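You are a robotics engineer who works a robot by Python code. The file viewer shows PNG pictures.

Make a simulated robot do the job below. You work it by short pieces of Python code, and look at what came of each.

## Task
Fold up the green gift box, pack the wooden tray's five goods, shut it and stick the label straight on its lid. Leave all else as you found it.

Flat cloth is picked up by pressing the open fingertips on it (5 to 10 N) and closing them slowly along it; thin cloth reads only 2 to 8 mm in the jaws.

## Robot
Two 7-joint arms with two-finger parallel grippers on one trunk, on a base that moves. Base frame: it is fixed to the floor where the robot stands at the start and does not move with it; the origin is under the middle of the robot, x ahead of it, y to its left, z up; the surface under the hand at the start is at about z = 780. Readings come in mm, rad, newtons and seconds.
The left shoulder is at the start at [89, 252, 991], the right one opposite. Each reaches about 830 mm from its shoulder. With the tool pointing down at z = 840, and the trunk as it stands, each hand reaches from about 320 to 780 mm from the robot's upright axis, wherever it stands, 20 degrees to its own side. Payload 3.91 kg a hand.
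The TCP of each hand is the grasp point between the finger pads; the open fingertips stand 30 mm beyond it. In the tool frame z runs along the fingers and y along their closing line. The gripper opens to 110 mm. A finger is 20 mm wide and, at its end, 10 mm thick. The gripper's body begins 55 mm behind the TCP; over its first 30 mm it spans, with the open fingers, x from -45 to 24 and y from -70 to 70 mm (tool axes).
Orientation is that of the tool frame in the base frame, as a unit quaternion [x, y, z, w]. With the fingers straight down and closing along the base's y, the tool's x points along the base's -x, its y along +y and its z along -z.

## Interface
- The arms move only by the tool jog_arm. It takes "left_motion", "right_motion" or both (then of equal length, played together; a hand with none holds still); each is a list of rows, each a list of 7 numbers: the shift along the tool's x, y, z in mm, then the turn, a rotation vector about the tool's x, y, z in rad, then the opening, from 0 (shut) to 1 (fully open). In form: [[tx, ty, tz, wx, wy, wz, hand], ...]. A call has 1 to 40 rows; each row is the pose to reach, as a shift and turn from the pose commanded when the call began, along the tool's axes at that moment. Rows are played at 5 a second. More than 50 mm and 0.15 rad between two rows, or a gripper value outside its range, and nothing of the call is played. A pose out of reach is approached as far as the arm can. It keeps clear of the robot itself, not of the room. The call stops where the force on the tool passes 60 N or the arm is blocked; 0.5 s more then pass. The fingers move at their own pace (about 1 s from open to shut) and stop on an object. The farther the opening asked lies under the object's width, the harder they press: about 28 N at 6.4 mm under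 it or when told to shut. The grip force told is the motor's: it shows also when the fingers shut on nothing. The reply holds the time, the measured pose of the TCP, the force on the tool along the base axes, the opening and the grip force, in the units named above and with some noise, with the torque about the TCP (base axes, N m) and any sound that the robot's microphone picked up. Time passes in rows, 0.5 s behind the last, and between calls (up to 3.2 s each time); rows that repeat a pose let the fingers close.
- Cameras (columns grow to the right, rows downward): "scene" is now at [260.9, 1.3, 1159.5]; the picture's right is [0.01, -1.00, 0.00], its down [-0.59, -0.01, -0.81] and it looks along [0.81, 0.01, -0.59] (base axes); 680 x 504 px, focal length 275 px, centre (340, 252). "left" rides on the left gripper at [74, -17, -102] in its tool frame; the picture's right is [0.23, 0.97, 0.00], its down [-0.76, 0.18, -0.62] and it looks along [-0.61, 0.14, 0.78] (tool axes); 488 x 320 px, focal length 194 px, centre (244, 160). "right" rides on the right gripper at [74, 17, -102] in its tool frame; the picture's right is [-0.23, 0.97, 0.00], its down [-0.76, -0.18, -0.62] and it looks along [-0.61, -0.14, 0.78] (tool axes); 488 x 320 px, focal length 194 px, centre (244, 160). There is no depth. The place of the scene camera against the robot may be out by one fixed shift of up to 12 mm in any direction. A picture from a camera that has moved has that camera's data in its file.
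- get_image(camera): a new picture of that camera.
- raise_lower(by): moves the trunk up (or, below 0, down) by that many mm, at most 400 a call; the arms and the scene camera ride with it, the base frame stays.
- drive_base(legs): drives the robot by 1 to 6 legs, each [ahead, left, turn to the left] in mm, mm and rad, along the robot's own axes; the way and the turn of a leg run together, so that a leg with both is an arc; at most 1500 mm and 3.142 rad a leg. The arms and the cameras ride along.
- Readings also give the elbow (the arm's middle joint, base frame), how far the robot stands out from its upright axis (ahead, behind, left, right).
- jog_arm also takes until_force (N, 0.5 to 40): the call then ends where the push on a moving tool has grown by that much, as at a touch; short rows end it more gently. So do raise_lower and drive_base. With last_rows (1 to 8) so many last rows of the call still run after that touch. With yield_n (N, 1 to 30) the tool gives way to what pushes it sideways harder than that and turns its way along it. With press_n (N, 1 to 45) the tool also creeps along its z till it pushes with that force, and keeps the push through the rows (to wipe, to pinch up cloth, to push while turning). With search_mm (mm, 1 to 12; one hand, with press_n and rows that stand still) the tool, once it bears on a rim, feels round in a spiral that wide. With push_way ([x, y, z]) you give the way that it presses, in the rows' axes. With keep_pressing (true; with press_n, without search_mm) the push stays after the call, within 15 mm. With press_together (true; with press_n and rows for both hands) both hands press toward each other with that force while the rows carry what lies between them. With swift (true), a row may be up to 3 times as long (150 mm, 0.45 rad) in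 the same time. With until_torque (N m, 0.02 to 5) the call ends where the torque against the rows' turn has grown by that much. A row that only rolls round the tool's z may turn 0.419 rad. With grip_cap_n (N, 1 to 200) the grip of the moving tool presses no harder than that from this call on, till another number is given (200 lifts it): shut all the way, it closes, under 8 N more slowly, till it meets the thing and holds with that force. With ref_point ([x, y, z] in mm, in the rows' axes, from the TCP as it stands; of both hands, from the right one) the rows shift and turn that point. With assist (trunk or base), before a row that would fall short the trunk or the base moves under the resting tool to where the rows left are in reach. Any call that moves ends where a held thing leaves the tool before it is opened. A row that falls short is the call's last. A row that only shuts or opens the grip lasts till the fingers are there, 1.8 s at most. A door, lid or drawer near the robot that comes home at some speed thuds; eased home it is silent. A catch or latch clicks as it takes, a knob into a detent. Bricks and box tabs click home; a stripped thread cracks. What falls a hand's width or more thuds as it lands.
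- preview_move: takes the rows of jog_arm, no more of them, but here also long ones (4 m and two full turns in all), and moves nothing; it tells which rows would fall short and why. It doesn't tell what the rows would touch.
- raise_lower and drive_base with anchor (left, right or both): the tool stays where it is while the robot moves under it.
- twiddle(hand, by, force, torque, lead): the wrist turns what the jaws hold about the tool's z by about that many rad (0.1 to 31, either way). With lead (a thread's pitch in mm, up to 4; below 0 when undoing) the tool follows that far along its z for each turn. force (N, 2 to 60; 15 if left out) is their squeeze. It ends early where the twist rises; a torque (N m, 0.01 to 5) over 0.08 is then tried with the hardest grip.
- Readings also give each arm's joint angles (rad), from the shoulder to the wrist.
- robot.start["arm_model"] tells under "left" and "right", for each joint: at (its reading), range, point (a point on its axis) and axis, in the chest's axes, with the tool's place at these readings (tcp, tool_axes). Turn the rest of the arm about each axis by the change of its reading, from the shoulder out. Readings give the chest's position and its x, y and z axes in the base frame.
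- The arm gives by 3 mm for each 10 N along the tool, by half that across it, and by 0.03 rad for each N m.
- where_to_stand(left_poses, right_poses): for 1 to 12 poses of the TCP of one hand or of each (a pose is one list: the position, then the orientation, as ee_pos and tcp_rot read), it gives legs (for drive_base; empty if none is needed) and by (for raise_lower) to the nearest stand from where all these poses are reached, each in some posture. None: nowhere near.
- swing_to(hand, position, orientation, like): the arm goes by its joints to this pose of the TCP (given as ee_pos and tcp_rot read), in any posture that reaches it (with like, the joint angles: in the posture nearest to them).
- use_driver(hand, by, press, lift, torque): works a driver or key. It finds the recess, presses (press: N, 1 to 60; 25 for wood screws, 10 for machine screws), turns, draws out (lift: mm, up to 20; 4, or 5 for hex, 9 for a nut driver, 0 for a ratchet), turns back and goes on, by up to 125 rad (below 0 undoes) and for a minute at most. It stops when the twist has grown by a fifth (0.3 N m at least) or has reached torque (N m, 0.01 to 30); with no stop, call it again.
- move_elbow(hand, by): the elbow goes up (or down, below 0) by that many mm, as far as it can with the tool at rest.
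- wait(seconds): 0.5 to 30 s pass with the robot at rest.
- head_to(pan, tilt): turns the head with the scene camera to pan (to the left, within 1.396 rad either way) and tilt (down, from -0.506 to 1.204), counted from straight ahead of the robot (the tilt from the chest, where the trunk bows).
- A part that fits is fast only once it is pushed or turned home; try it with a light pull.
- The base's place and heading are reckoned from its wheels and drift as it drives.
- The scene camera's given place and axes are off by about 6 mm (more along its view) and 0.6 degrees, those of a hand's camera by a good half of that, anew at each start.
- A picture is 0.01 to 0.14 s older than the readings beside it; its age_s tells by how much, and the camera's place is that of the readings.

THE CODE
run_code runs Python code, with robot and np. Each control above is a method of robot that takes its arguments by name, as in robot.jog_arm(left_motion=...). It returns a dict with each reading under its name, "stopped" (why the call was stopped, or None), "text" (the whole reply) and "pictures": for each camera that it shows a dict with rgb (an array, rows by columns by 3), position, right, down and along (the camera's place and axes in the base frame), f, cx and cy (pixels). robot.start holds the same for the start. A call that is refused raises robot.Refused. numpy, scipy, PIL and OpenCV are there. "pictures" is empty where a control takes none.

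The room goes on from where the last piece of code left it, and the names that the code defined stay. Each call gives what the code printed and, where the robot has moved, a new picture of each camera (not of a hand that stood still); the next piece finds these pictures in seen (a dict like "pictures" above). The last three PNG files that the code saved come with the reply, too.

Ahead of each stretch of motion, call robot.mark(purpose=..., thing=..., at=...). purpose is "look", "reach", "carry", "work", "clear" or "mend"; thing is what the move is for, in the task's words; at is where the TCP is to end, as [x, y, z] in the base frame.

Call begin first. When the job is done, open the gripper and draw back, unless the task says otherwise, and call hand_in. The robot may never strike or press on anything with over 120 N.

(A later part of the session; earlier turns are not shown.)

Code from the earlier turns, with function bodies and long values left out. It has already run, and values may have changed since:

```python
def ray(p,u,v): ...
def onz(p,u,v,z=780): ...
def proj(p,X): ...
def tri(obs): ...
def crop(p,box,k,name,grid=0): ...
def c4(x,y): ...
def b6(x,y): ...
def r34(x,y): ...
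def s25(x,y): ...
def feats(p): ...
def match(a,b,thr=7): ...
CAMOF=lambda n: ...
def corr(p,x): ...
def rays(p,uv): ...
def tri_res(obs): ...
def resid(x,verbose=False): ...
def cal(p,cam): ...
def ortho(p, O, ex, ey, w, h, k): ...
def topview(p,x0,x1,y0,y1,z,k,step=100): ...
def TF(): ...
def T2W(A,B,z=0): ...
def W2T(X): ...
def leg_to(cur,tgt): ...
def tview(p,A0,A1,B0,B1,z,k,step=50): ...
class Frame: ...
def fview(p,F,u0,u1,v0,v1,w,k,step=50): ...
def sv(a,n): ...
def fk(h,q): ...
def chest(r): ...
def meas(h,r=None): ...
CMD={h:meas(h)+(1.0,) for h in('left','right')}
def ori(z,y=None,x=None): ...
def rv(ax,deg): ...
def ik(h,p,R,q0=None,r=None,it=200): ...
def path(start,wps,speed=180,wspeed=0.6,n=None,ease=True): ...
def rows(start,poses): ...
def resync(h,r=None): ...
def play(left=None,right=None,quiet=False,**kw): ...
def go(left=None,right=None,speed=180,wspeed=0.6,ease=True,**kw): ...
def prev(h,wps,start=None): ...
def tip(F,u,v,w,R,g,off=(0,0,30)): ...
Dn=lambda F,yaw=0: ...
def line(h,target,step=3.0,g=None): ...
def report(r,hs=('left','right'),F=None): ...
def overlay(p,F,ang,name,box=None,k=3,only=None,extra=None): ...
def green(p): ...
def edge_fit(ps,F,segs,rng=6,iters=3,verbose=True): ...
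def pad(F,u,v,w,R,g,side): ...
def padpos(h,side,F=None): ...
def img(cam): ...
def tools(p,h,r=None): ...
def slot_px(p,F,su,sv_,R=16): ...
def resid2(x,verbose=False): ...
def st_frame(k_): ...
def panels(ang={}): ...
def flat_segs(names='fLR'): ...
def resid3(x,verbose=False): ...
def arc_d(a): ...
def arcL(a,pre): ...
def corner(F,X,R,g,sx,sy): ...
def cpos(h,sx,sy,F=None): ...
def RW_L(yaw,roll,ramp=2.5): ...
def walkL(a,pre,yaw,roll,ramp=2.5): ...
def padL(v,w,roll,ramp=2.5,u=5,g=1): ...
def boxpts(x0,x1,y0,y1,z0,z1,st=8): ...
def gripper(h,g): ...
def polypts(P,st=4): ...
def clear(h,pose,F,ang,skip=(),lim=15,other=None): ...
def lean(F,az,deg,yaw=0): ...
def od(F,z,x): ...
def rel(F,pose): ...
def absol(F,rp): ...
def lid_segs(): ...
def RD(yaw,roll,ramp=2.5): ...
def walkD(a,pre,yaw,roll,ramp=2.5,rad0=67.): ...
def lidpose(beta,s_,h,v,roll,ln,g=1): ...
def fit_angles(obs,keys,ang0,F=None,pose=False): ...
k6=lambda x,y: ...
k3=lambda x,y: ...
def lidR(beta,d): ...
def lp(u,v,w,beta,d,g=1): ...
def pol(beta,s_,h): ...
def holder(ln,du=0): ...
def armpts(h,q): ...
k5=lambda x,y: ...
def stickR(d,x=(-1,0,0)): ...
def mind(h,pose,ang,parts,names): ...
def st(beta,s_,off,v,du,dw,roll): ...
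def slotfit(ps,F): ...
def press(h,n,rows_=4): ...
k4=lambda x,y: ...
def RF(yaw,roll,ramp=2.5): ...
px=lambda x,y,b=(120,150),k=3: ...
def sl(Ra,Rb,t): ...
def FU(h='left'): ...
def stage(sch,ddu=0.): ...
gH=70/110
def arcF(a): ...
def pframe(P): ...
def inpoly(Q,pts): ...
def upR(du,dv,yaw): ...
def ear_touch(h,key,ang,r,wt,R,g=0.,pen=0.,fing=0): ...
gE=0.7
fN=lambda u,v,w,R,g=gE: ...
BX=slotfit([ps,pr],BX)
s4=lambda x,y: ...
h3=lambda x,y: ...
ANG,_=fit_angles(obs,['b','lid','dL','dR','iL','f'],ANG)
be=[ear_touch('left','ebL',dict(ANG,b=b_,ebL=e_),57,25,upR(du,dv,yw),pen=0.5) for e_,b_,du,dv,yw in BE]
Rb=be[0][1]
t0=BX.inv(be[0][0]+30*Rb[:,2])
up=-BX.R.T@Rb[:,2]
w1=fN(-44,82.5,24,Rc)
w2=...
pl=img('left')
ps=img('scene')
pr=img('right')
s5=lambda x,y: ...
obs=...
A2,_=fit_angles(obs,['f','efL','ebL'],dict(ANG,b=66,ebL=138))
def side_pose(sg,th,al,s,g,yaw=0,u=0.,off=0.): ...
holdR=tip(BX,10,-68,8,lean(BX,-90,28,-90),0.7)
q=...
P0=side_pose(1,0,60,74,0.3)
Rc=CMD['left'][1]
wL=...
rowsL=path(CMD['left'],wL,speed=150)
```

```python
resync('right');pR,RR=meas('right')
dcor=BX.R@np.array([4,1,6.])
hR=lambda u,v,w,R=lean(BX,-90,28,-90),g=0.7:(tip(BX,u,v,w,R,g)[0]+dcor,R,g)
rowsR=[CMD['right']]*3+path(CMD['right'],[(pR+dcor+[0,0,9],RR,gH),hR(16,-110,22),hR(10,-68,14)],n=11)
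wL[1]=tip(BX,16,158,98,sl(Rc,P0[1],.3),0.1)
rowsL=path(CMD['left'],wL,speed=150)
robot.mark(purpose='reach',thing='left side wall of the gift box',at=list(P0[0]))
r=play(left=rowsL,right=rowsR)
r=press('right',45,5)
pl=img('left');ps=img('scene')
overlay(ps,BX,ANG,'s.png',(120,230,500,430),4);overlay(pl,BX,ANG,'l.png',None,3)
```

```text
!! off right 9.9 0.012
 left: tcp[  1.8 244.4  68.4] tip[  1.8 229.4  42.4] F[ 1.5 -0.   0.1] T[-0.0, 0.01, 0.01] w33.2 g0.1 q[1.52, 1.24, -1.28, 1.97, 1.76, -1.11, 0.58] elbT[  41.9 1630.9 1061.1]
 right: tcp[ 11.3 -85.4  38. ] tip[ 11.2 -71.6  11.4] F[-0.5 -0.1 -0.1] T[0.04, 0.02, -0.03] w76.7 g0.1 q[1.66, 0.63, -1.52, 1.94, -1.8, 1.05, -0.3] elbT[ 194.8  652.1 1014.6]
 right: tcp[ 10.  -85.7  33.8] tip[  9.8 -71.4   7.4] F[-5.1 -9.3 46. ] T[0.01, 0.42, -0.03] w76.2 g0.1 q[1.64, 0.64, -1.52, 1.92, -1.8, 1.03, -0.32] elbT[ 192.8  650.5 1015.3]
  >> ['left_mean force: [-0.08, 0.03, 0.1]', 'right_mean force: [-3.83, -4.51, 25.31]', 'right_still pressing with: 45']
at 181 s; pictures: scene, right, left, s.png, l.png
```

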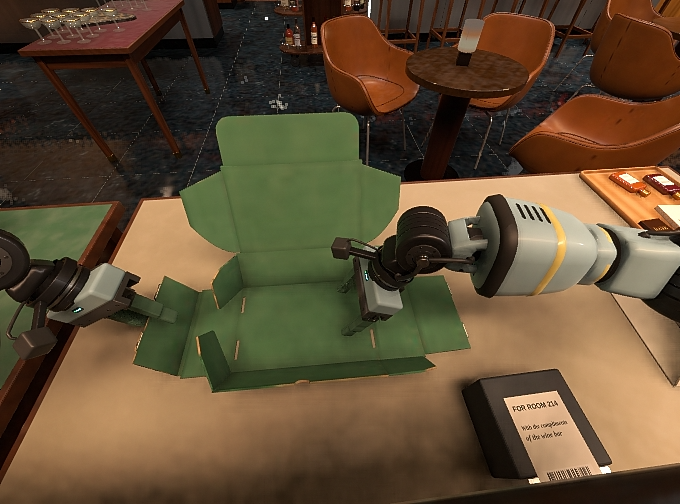

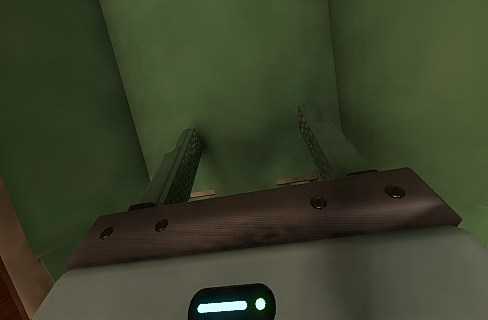

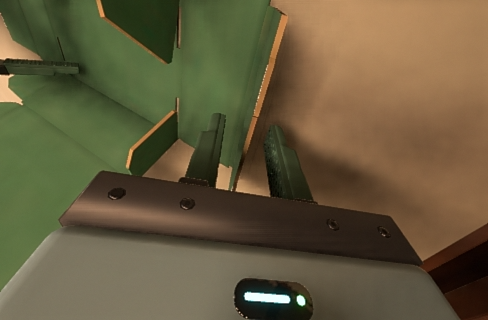

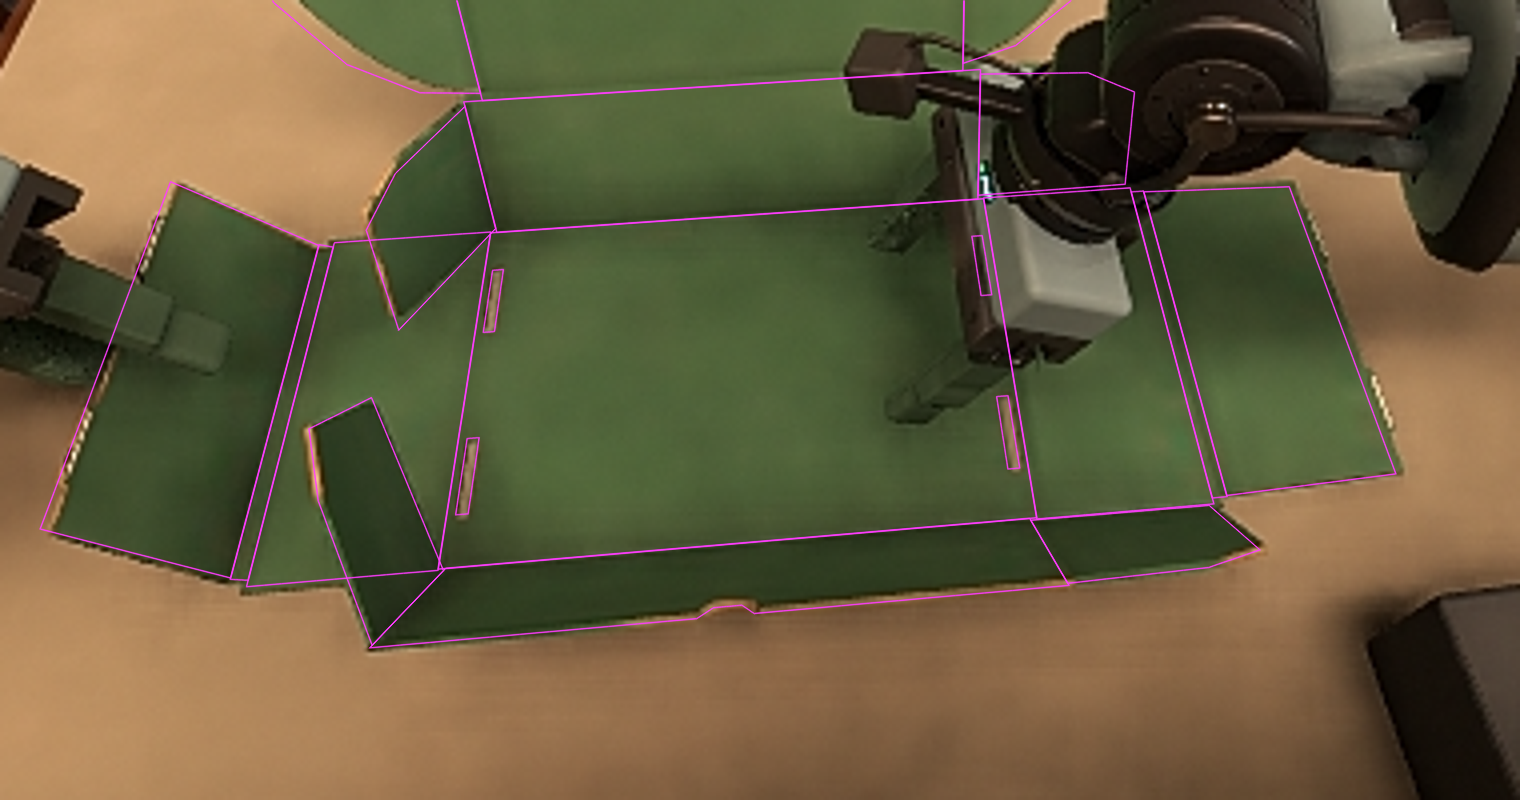

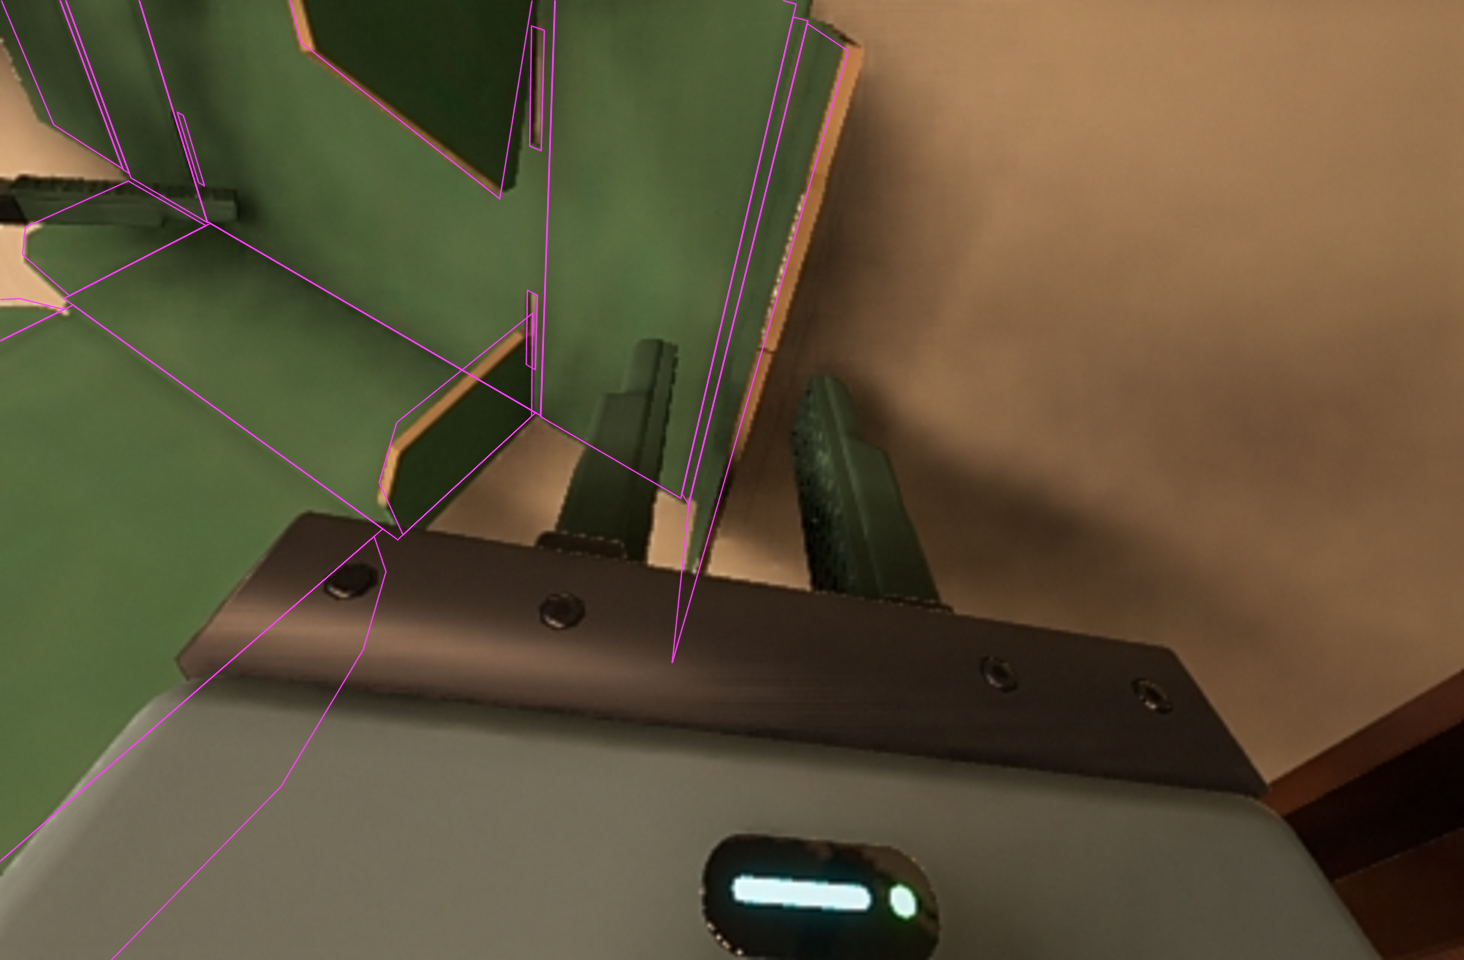

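```python
ANG.update(b=62)
robot.mark(purpose='work',thing='fold up the left side wall',at=list(side_pose(1,101,106,74,0)[0]))
r=play(left=[side_pose(1,0,60,74,0.0)],grip_cap_n=15)
r=go(left=[side_pose(1,th,al,74,0.0) for th,al in[(10,65),(20,70),(35,78),(50,86),(65,93),(80,99)]],speed=75,wspeed=0.45)
pl=img('left');ps=img('scene');A2=dict(ANG,oL=80,iL=19,efL=83,ebL=83)
overlay(ps,BX,A2,'s.png',(120,200,500,430),4);overlay(pl,BX,A2,'l.png',None,3)
```

```text
left: tcp[ -0.9 247.   69.1] tip[ -1.  232.2  43. ] F[-0.   4.7  0.1] T[0.27, 0.02, -0.06] w2.4 g28.3 q[1.52, 1.24, -1.28, 1.97, 1.76, -1.12, 0.58] elbT[  44.8 1633.6 1064.4]
  >> ['left_mean force: [0.17, 1.05, 0.18]', 'right_mean force: [-7.85, -6.8, 45.2]', 'right_still pressing with: 45']
 left: tcp[ -1.7 127.7 159.4] tip[ -1.8 132.9 129.8] F[-0.8  3.8  7. ] T[0.37, -0.08, -0.02] w2.4 g14.8 q[1.98, 0.65, -1.5, 2.05, 1.51, -1.8, 1.39] elbT[ 205.1 1506.8 1111. ]
  >> ['right_still pressing with: 45']
at 186 s; pictures: scene, left, s.png, l.png
```

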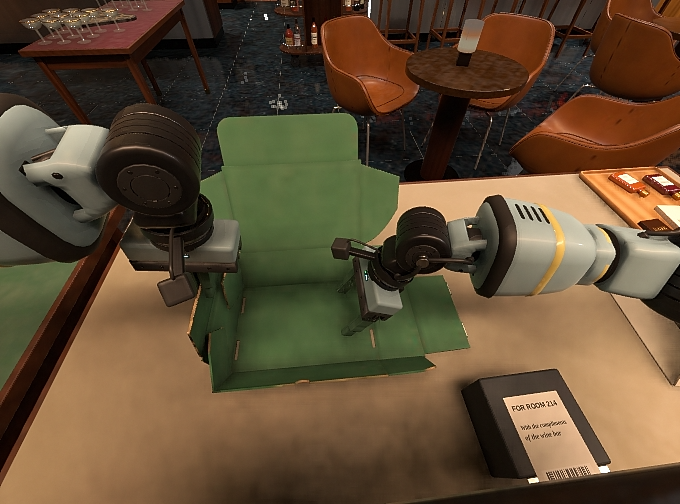

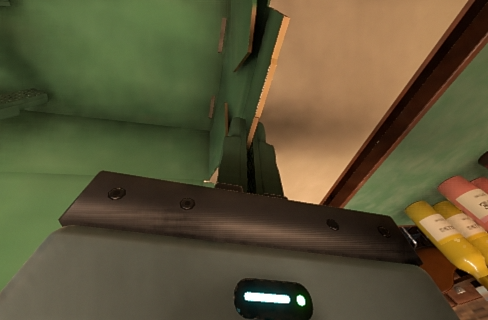

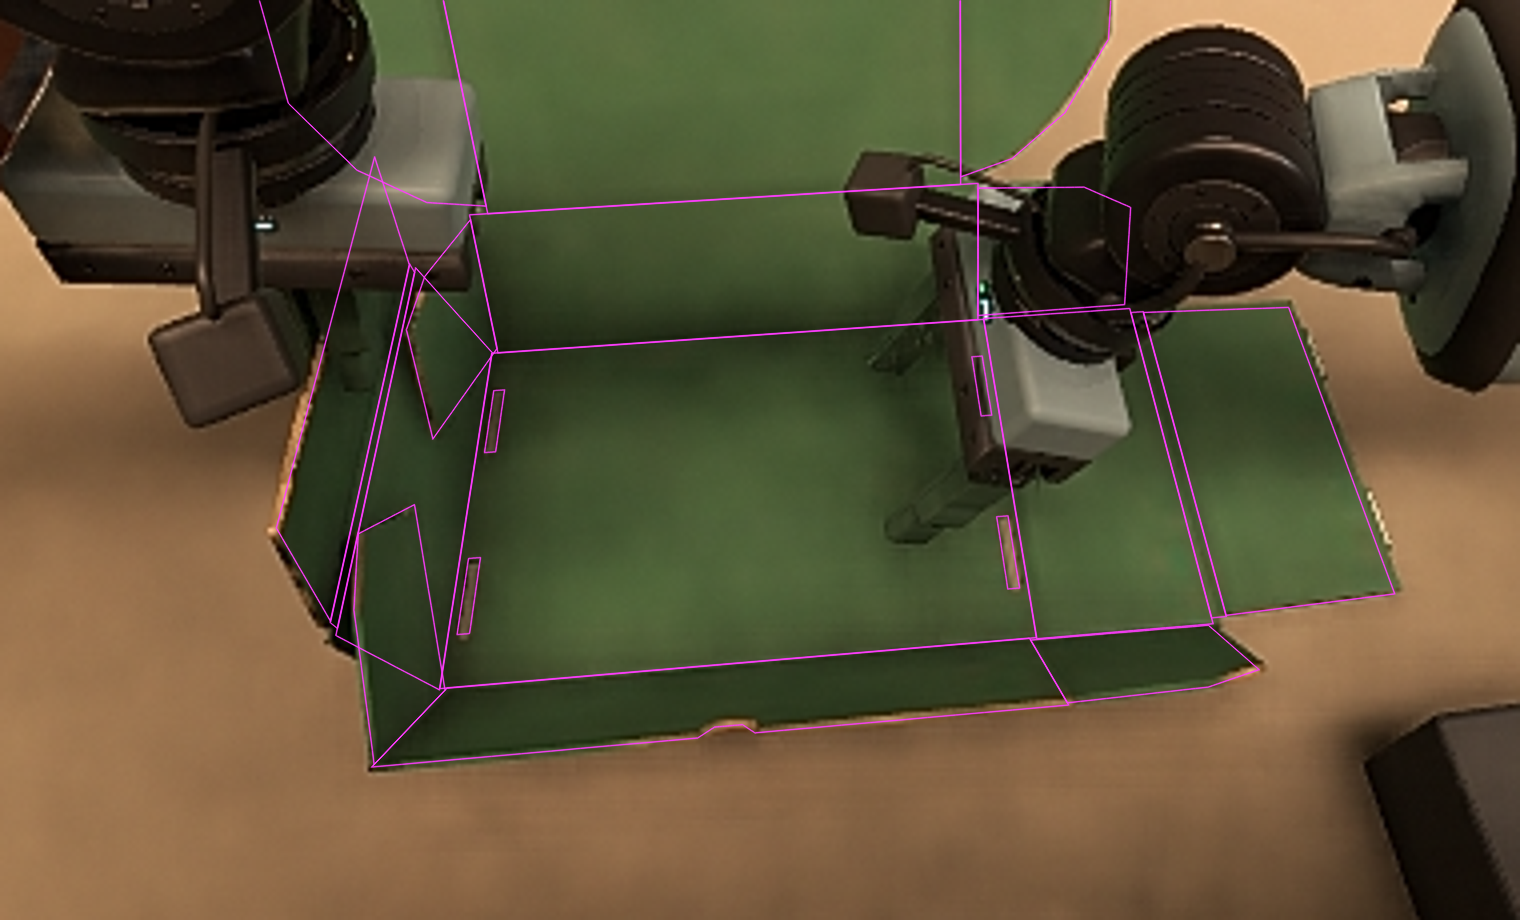

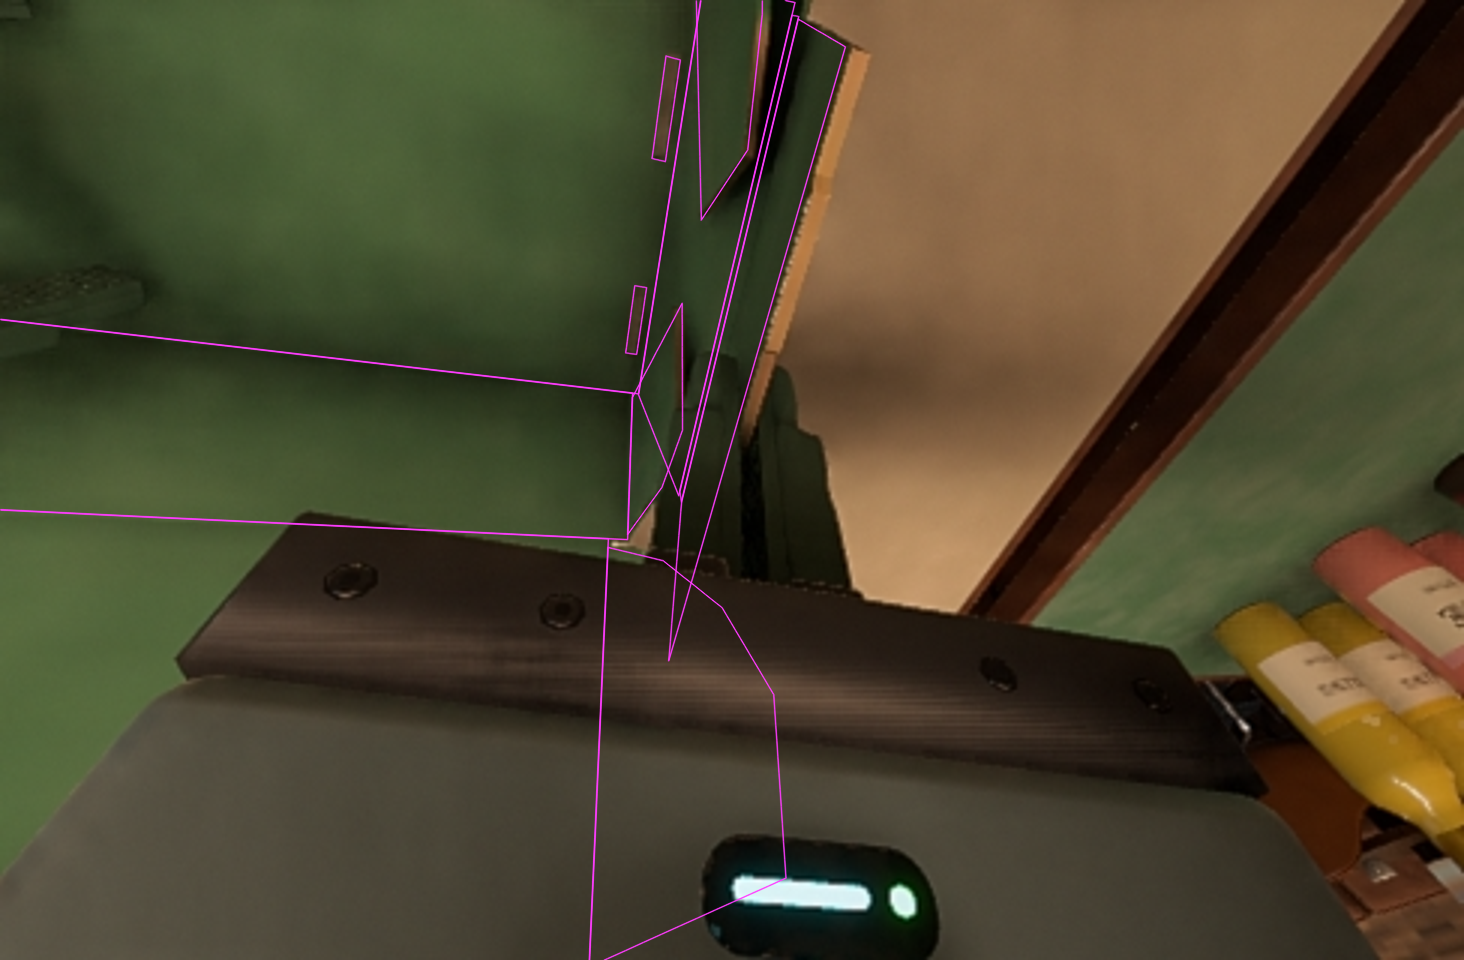

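```python
wps=[side_pose(1,th,al,76.5,0.0) for th,al in[(92,103),(105,108)]]
prev('left',wps)
print(clear('left',wps[-1],BX,dict(ANG,oL=105,iL=3),lim=18,other=meas('right')+(0.7,)))
r=go(left=wps,speed=50,wspeed=0.4)
pl=img('left');ps=img('scene');A2=dict(ANG,oL=104,iL=4,efL=118,ebL=120)
overlay(ps,BX,A2,'s.png',(120,200,500,430),4);overlay(pl,BX,A2,'l.png',None,3)
```

```text
left every row is in reach
['f+/iL:0', 'f-/iL:0', 'hand:50']
 left: tcp[ -1.8  83.1 155. ] tip[ -1.8  92.9 126.6] F[2.9 4.2 0.3] T[0.41, 0.1, 0.02] w2.6 g14.8 q[2.17, 0.42, -1.72, 1.94, 1.61, -1.76, 1.5] elbT[ 238.6 1437.  1153.9]
  >> ['right_still pressing with: 45']
at 187 s; pictures: scene, left, s.png, l.png
```

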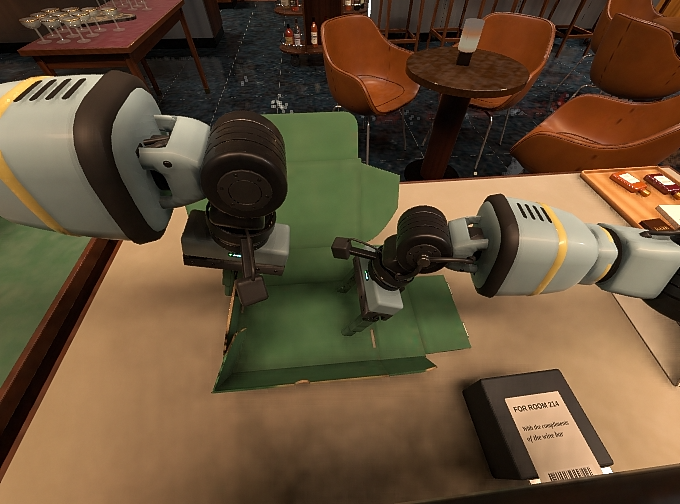

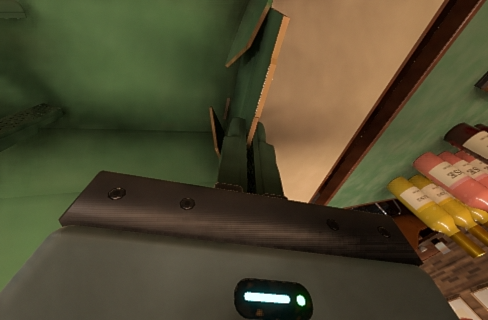

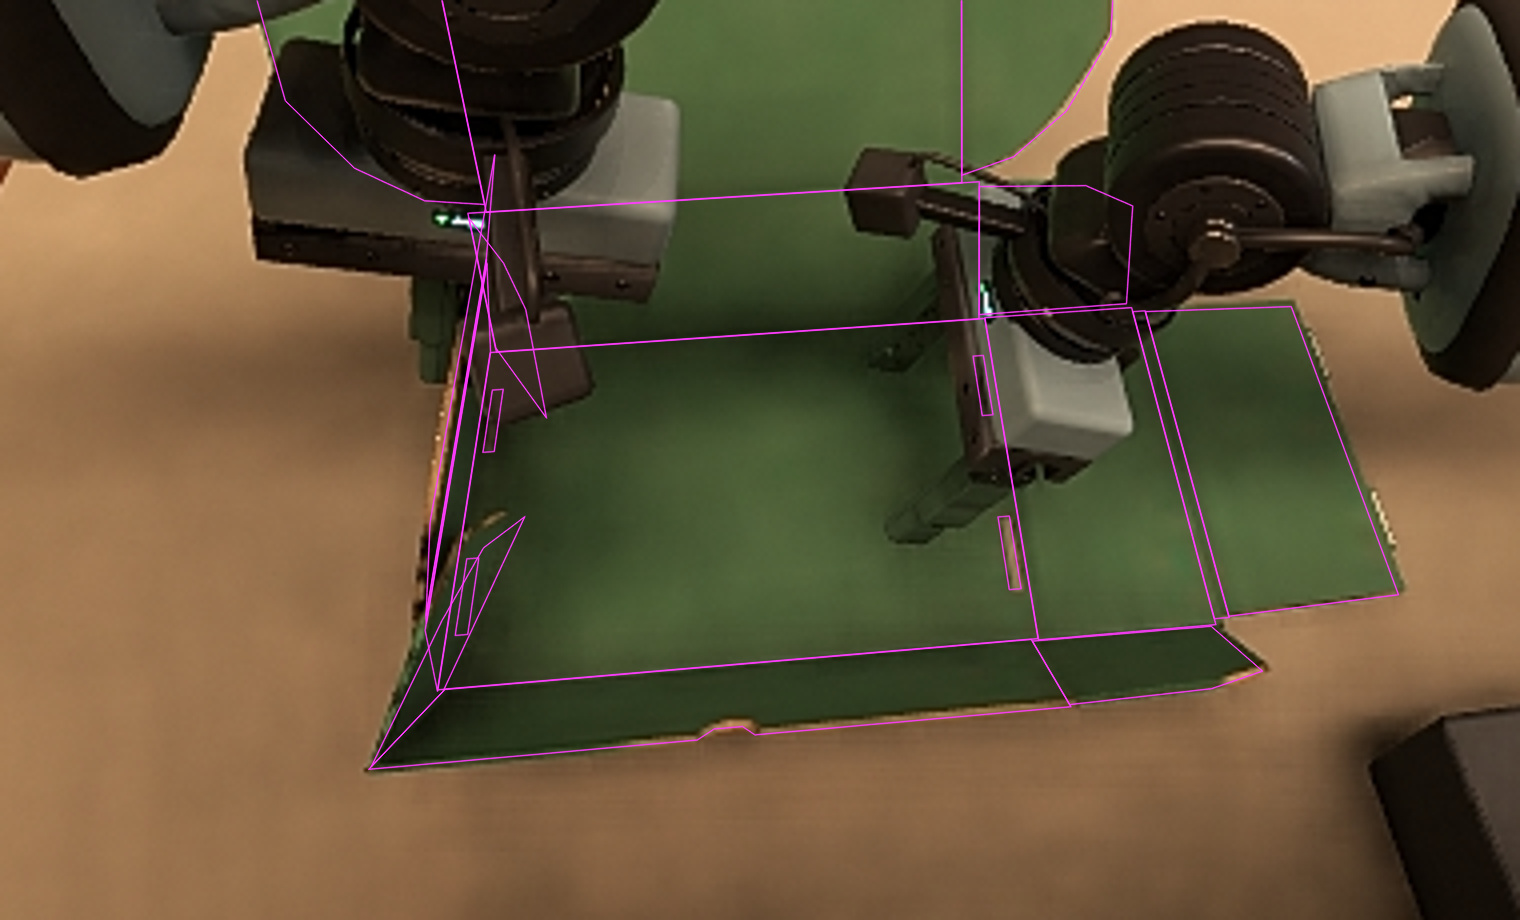

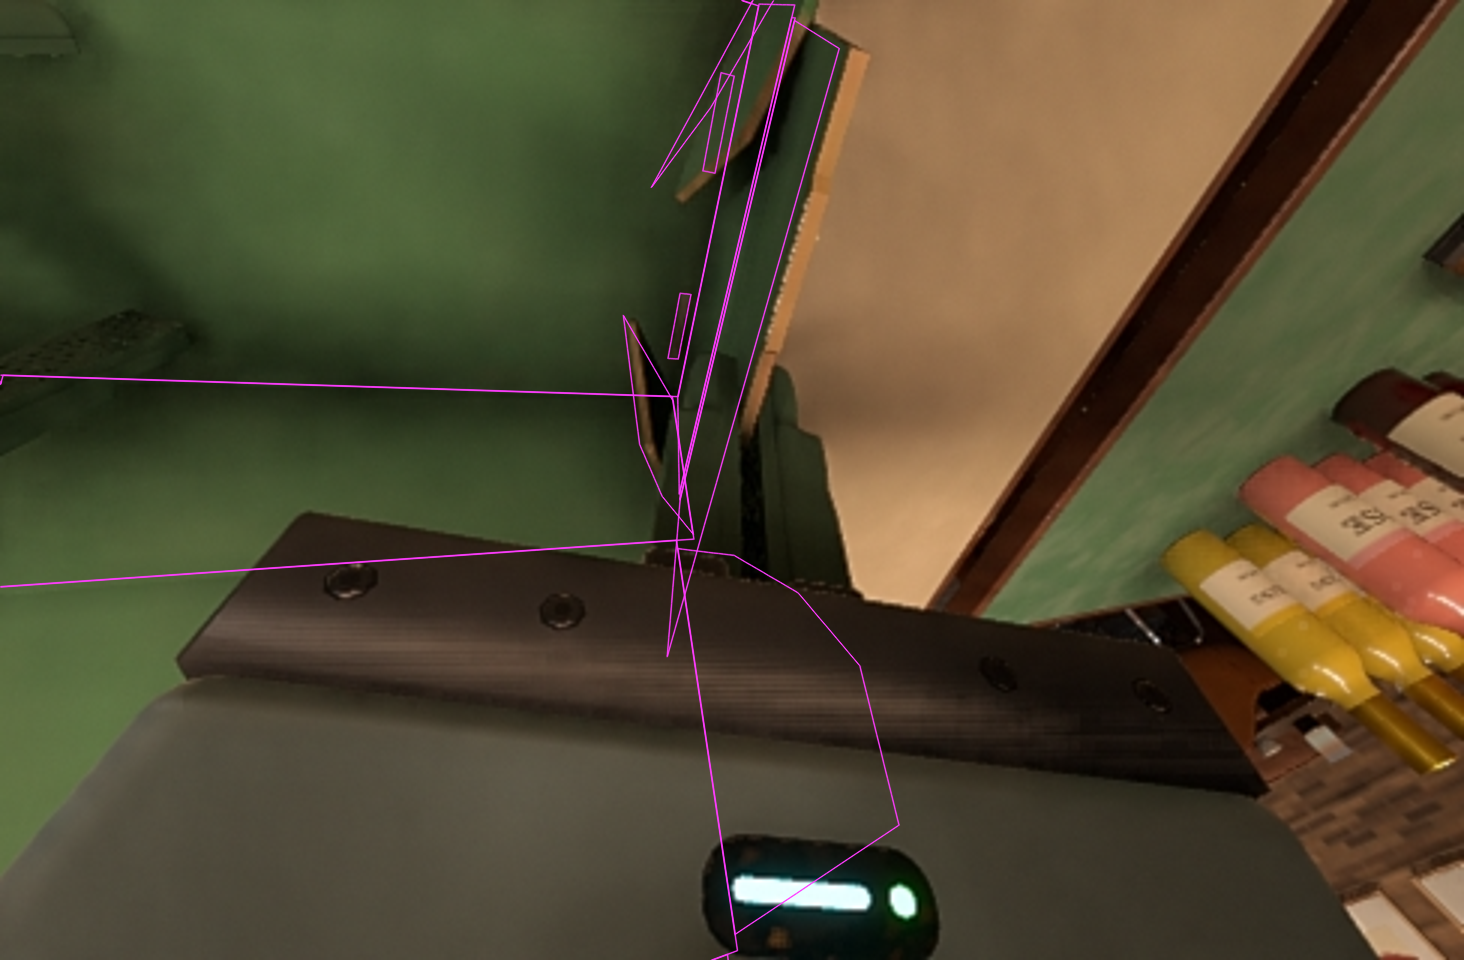

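```python
def boxdist(X,lo,hi):
    d=np.maximum(np.maximum(np.array(lo)-X,X-np.array(hi)),0);return np.linalg.norm(d,axis=-1)
def W2Tn(X):
    o=T2W(0,0,0);ea=T2W(1,0,0)-o;eb=T2W(0,1,0)-o;X=np.asarray(X)-o;return np.stack([X@ea,X@eb,X[...,2]],-1)
def disp(h,pose):
    p,R,g=pose;X=W2Tn(p+np.concatenate(list(gripper(h,g).values()))@R.T)
    return round(float(min(boxdist(X,(42,750,780),(149,869,858)).min(),boxdist(X,(8,765,850),(149,850,858)).min())))
ANG.update(oL=52,iL=35)
holdL=tip(BX,0,36,3,Dn(BX,-90),1.0)
print(clear('left',holdL,BX,ANG,lim=25))
FE=[(0,58,-.1,-.2),(10,76,-.13,-.22),(30,80,-.13,-.26),(55,76,-.13,-.32),(80,69,-.12,-.38),(105,63,-.08,-.44),(125,60,-.04,-.48),(141,59,0.,-.5)]
fe=[ear_touch('right','efR',dict(ANG,f=f_,efR=e_),56,24,upR(du,dv,-90),g=gE,pen=0.5,fing=-1) for e_,f_,du,dv in FE]
for (e_,f_,*_),P in zip(FE,fe): print(e_,BX.inv(P[0]+P[1]@np.array([0,-43.5,30])),clear('right',P,BX,dict(ANG,f=f_,efR=e_),lim=14,other=holdL),disp('right',P))
Rs=fe[0][1];resync('right');pR,RR=meas('right')
dcor=BX.R@np.array([3,5,9.])
wR=[(pR+[0,0,25],RR,gE),fN(-85,-135,88,sl(RR,Rs,.6)),fN(-128,-172,78,Rs),fN(-126,-178,26,Rs)]
rowsR=path(CMD['right'],wR,speed=140)
for i,r_ in enumerate(rowsR): print(i,BX.inv(r_[0]+r_[1]@np.array([0,-43.5,30])),clear('right',r_,BX,ANG,lim=14),disp('right',r_))
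prev('right',rowsR+fe[1:])
Rc=CMD['left'][1];pc=CMD['left'][0]
wL=[(pc+BX.d(0,6,8),Rc,0.6),(BX.p(0,92,196),sl(Rc,Dn(BX,-25),.8),1.0),(BX.p(0,55,160),Dn(BX,-65),1.0),(BX.p(0,38,90),Dn(BX,-90),1.0),tip(BX,0,36,10,Dn(BX,-90),1.0)]
rowsL=path(CMD['left'],wL,speed=140,wspeed=0.65)
print(len(rowsL),len(rowsR))
RR_=[CMD['right']]*(len(rowsL)-len(rowsR))+rowsR
for i,r_ in enumerate(rowsL): print(i,BX.inv(r_[0]+30*r_[1][:,2]),round(r_[2],2),clear('left',r_,BX,ANG,lim=18,other=RR_[i]))
prev('left',rowsL)
```

```text
['f+/base:1', 'f-/base:1', 'f-/f:15', 'f+/b:15', 'f+/table:3', 'f-/table:3']
0 [-118.6 -177.3   24. ] ['f-/efR:2', 'hand:97'] 35
10 [ -86.7 -178.4   24. ] ['f-/efR:2', 'hand:94'] 38
30 [ -64.6 -175.1   24. ] ['f-/efR:2', 'hand:94'] 53
55 [ -45.3 -163.3   24. ] ['f-/efR:1', 'hand:91'] 72
80 [ -31.4 -142.1   24. ] ['f-/efR:2', 'hand:79'] 91
105 [ -28.2 -114.7   24. ] ['f-/efR:1', 'hand:61'] 107
125 [-33.4 -97.1  24. ] ['f-/efR:2', 'hand:51'] 113
141 [-45.  -82.9  24. ] ['f-/efR:2', 'hand:41'] 115
0 [-32.9 -68.2  11.9] ['f+/base:5', 'f-/base:5', 'f+/table:7', 'f-/table:7'] 132
1 [-33.5 -71.1  30.1] [] 136
2 [-37.2 -78.7  47.5] [] 137
3 [-48.8 -94.3  66.4] [] 129
4 [ -66.1 -114.7   82. ] [] 117
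5 [ -84.6 -134.6   88. ] [] 106
6 [-109.4 -154.9   84.9] [] 80
7 [-127.6 -170.5   79.3] [] 63
8 [-127.4 -175.1   67.9] ['f-/efR:9'] 56
9 [-126.6 -177.4   46.9] ['f-/efR:4'] 49
10 [-126. -178.   26.] ['f-/efR:5'] 35
right every row is in reach
18 11
0 [  0.1  94.9 137. ] 0.62 ['hand:64']
1 [  0.3  95.9 146. ] 0.7 ['hand:72']
2 [  0.5  96.2 155. ] 0.79 ['hand:72']
3 [  0.5  95.6 162.4] 0.88 ['hand:72']
4 [  0.4  94.1 166. ] 0.99 ['hand:71']
5 [  0.4  92.4 165.2] 1.0 ['hand:72']
6 [  0.4  87.7 162.2] 1.0 ['hand:74']
7 [  0.4  80.7 157.1] 1.0 ['hand:74']
8 [  0.3  72.4 150.2] 1.0 ['hand:77']
9 [  0.2  63.9 141.9] 1.0 ['hand:64']
10 [  0.   56.7 132.7] 1.0 ['hand:58']
11 [  0.   51.  120.9] 1.0 ['hand:67']
12 [ -0.   45.3 102.7] 1.0 ['hand:75']
13 [-0.  40.8 82.1] 1.0 ['hand:89']
14 [-0.  38.2 62.3] 1.0 ['hand:98']
15 [-0.  37.  44.1] 1.0 ['hand:99']
16 [ 0.  36.2 26.2] 1.0 ['hand:101']
17 [-0. 36. 10.] 1.0 ['f+/base:8', 'f-/base:8', 'f-/f:17', 'f+/b:17', 'f+/table:10', 'f-/table:10', 'hand:102']
left every row is in reach
at 187 s; pictures: scene
```

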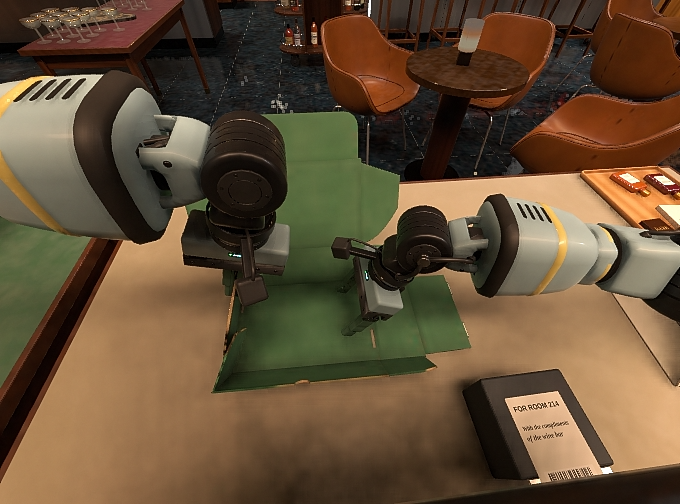

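```python
sh=lambda P,d:(P[0]+d,P[1],P[2])
wR=[(pR+dcor+[0,0,22],RR,gE),sh(fN(-85,-135,88,sl(RR,Rs,.6)),dcor),sh(fN(-129,-174,80,Rs),dcor)]
rowsR=[CMD['right']]*8+path(CMD['right'],wR,n=10)
robot.mark(purpose='reach',thing='hold the base of the gift box; front right ear',at=list(holdL[0]))
r=play(left=rowsL,right=rowsR,grip_cap_n=200)
r=press('left',45,5)
pl=img('left');ps=img('scene');pr=img('right')
overlay(ps,BX,ANG,'s.png',(120,200,500,430),4);overlay(pl,BX,ANG,'l.png',None,3);overlay(pr,BX,ANG,'r.png',None,3)
```

```text
!! off right 8.5 0.018
 left: tcp[-0.3 35.4 40. ] tip[-0.2 35.6 10. ] F[-0.4 -0.4 -0.2] T[-0.04, -0.01, 0.02] w109.7 g0.1 q[1.9, 0.45, -1.75, 1.91, 1.35, -1.4, -0.09] elbT[ 231.2 1447.7 1072.7]
 right: tcp[ -86.9 -176.8  114.3] tip[ -83.8 -171.3   85. ] F[ 0.3 -0.3 -0.4] T[-0.02, -0.04, 0.01] w76.6 g0.1 q[1.86, 0.85, -1.54, 2.48, -1.86, 1.42, 0.07] elbT[ 172.7  592.6 1080.4]
 left: tcp[-0.1 37.7 32.7] tip[-0.1 37.9  2.7] F[-4.2  8.3 44.7] T[0.17, 0.4, 0.04] w109.7 g0.0 q[1.88, 0.44, -1.75, 1.89, 1.34, -1.39, -0.1] elbT[ 232.5 1449.2 1064.4]
  >> ['left_mean force: [-1.15, 4.11, 20.51]', 'left_still pressing with: 45', 'right_mean force: [0.32, 0.14, -0.13]']
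at 192 s; pictures: scene, right, left, s.png, l.png, r.png
```

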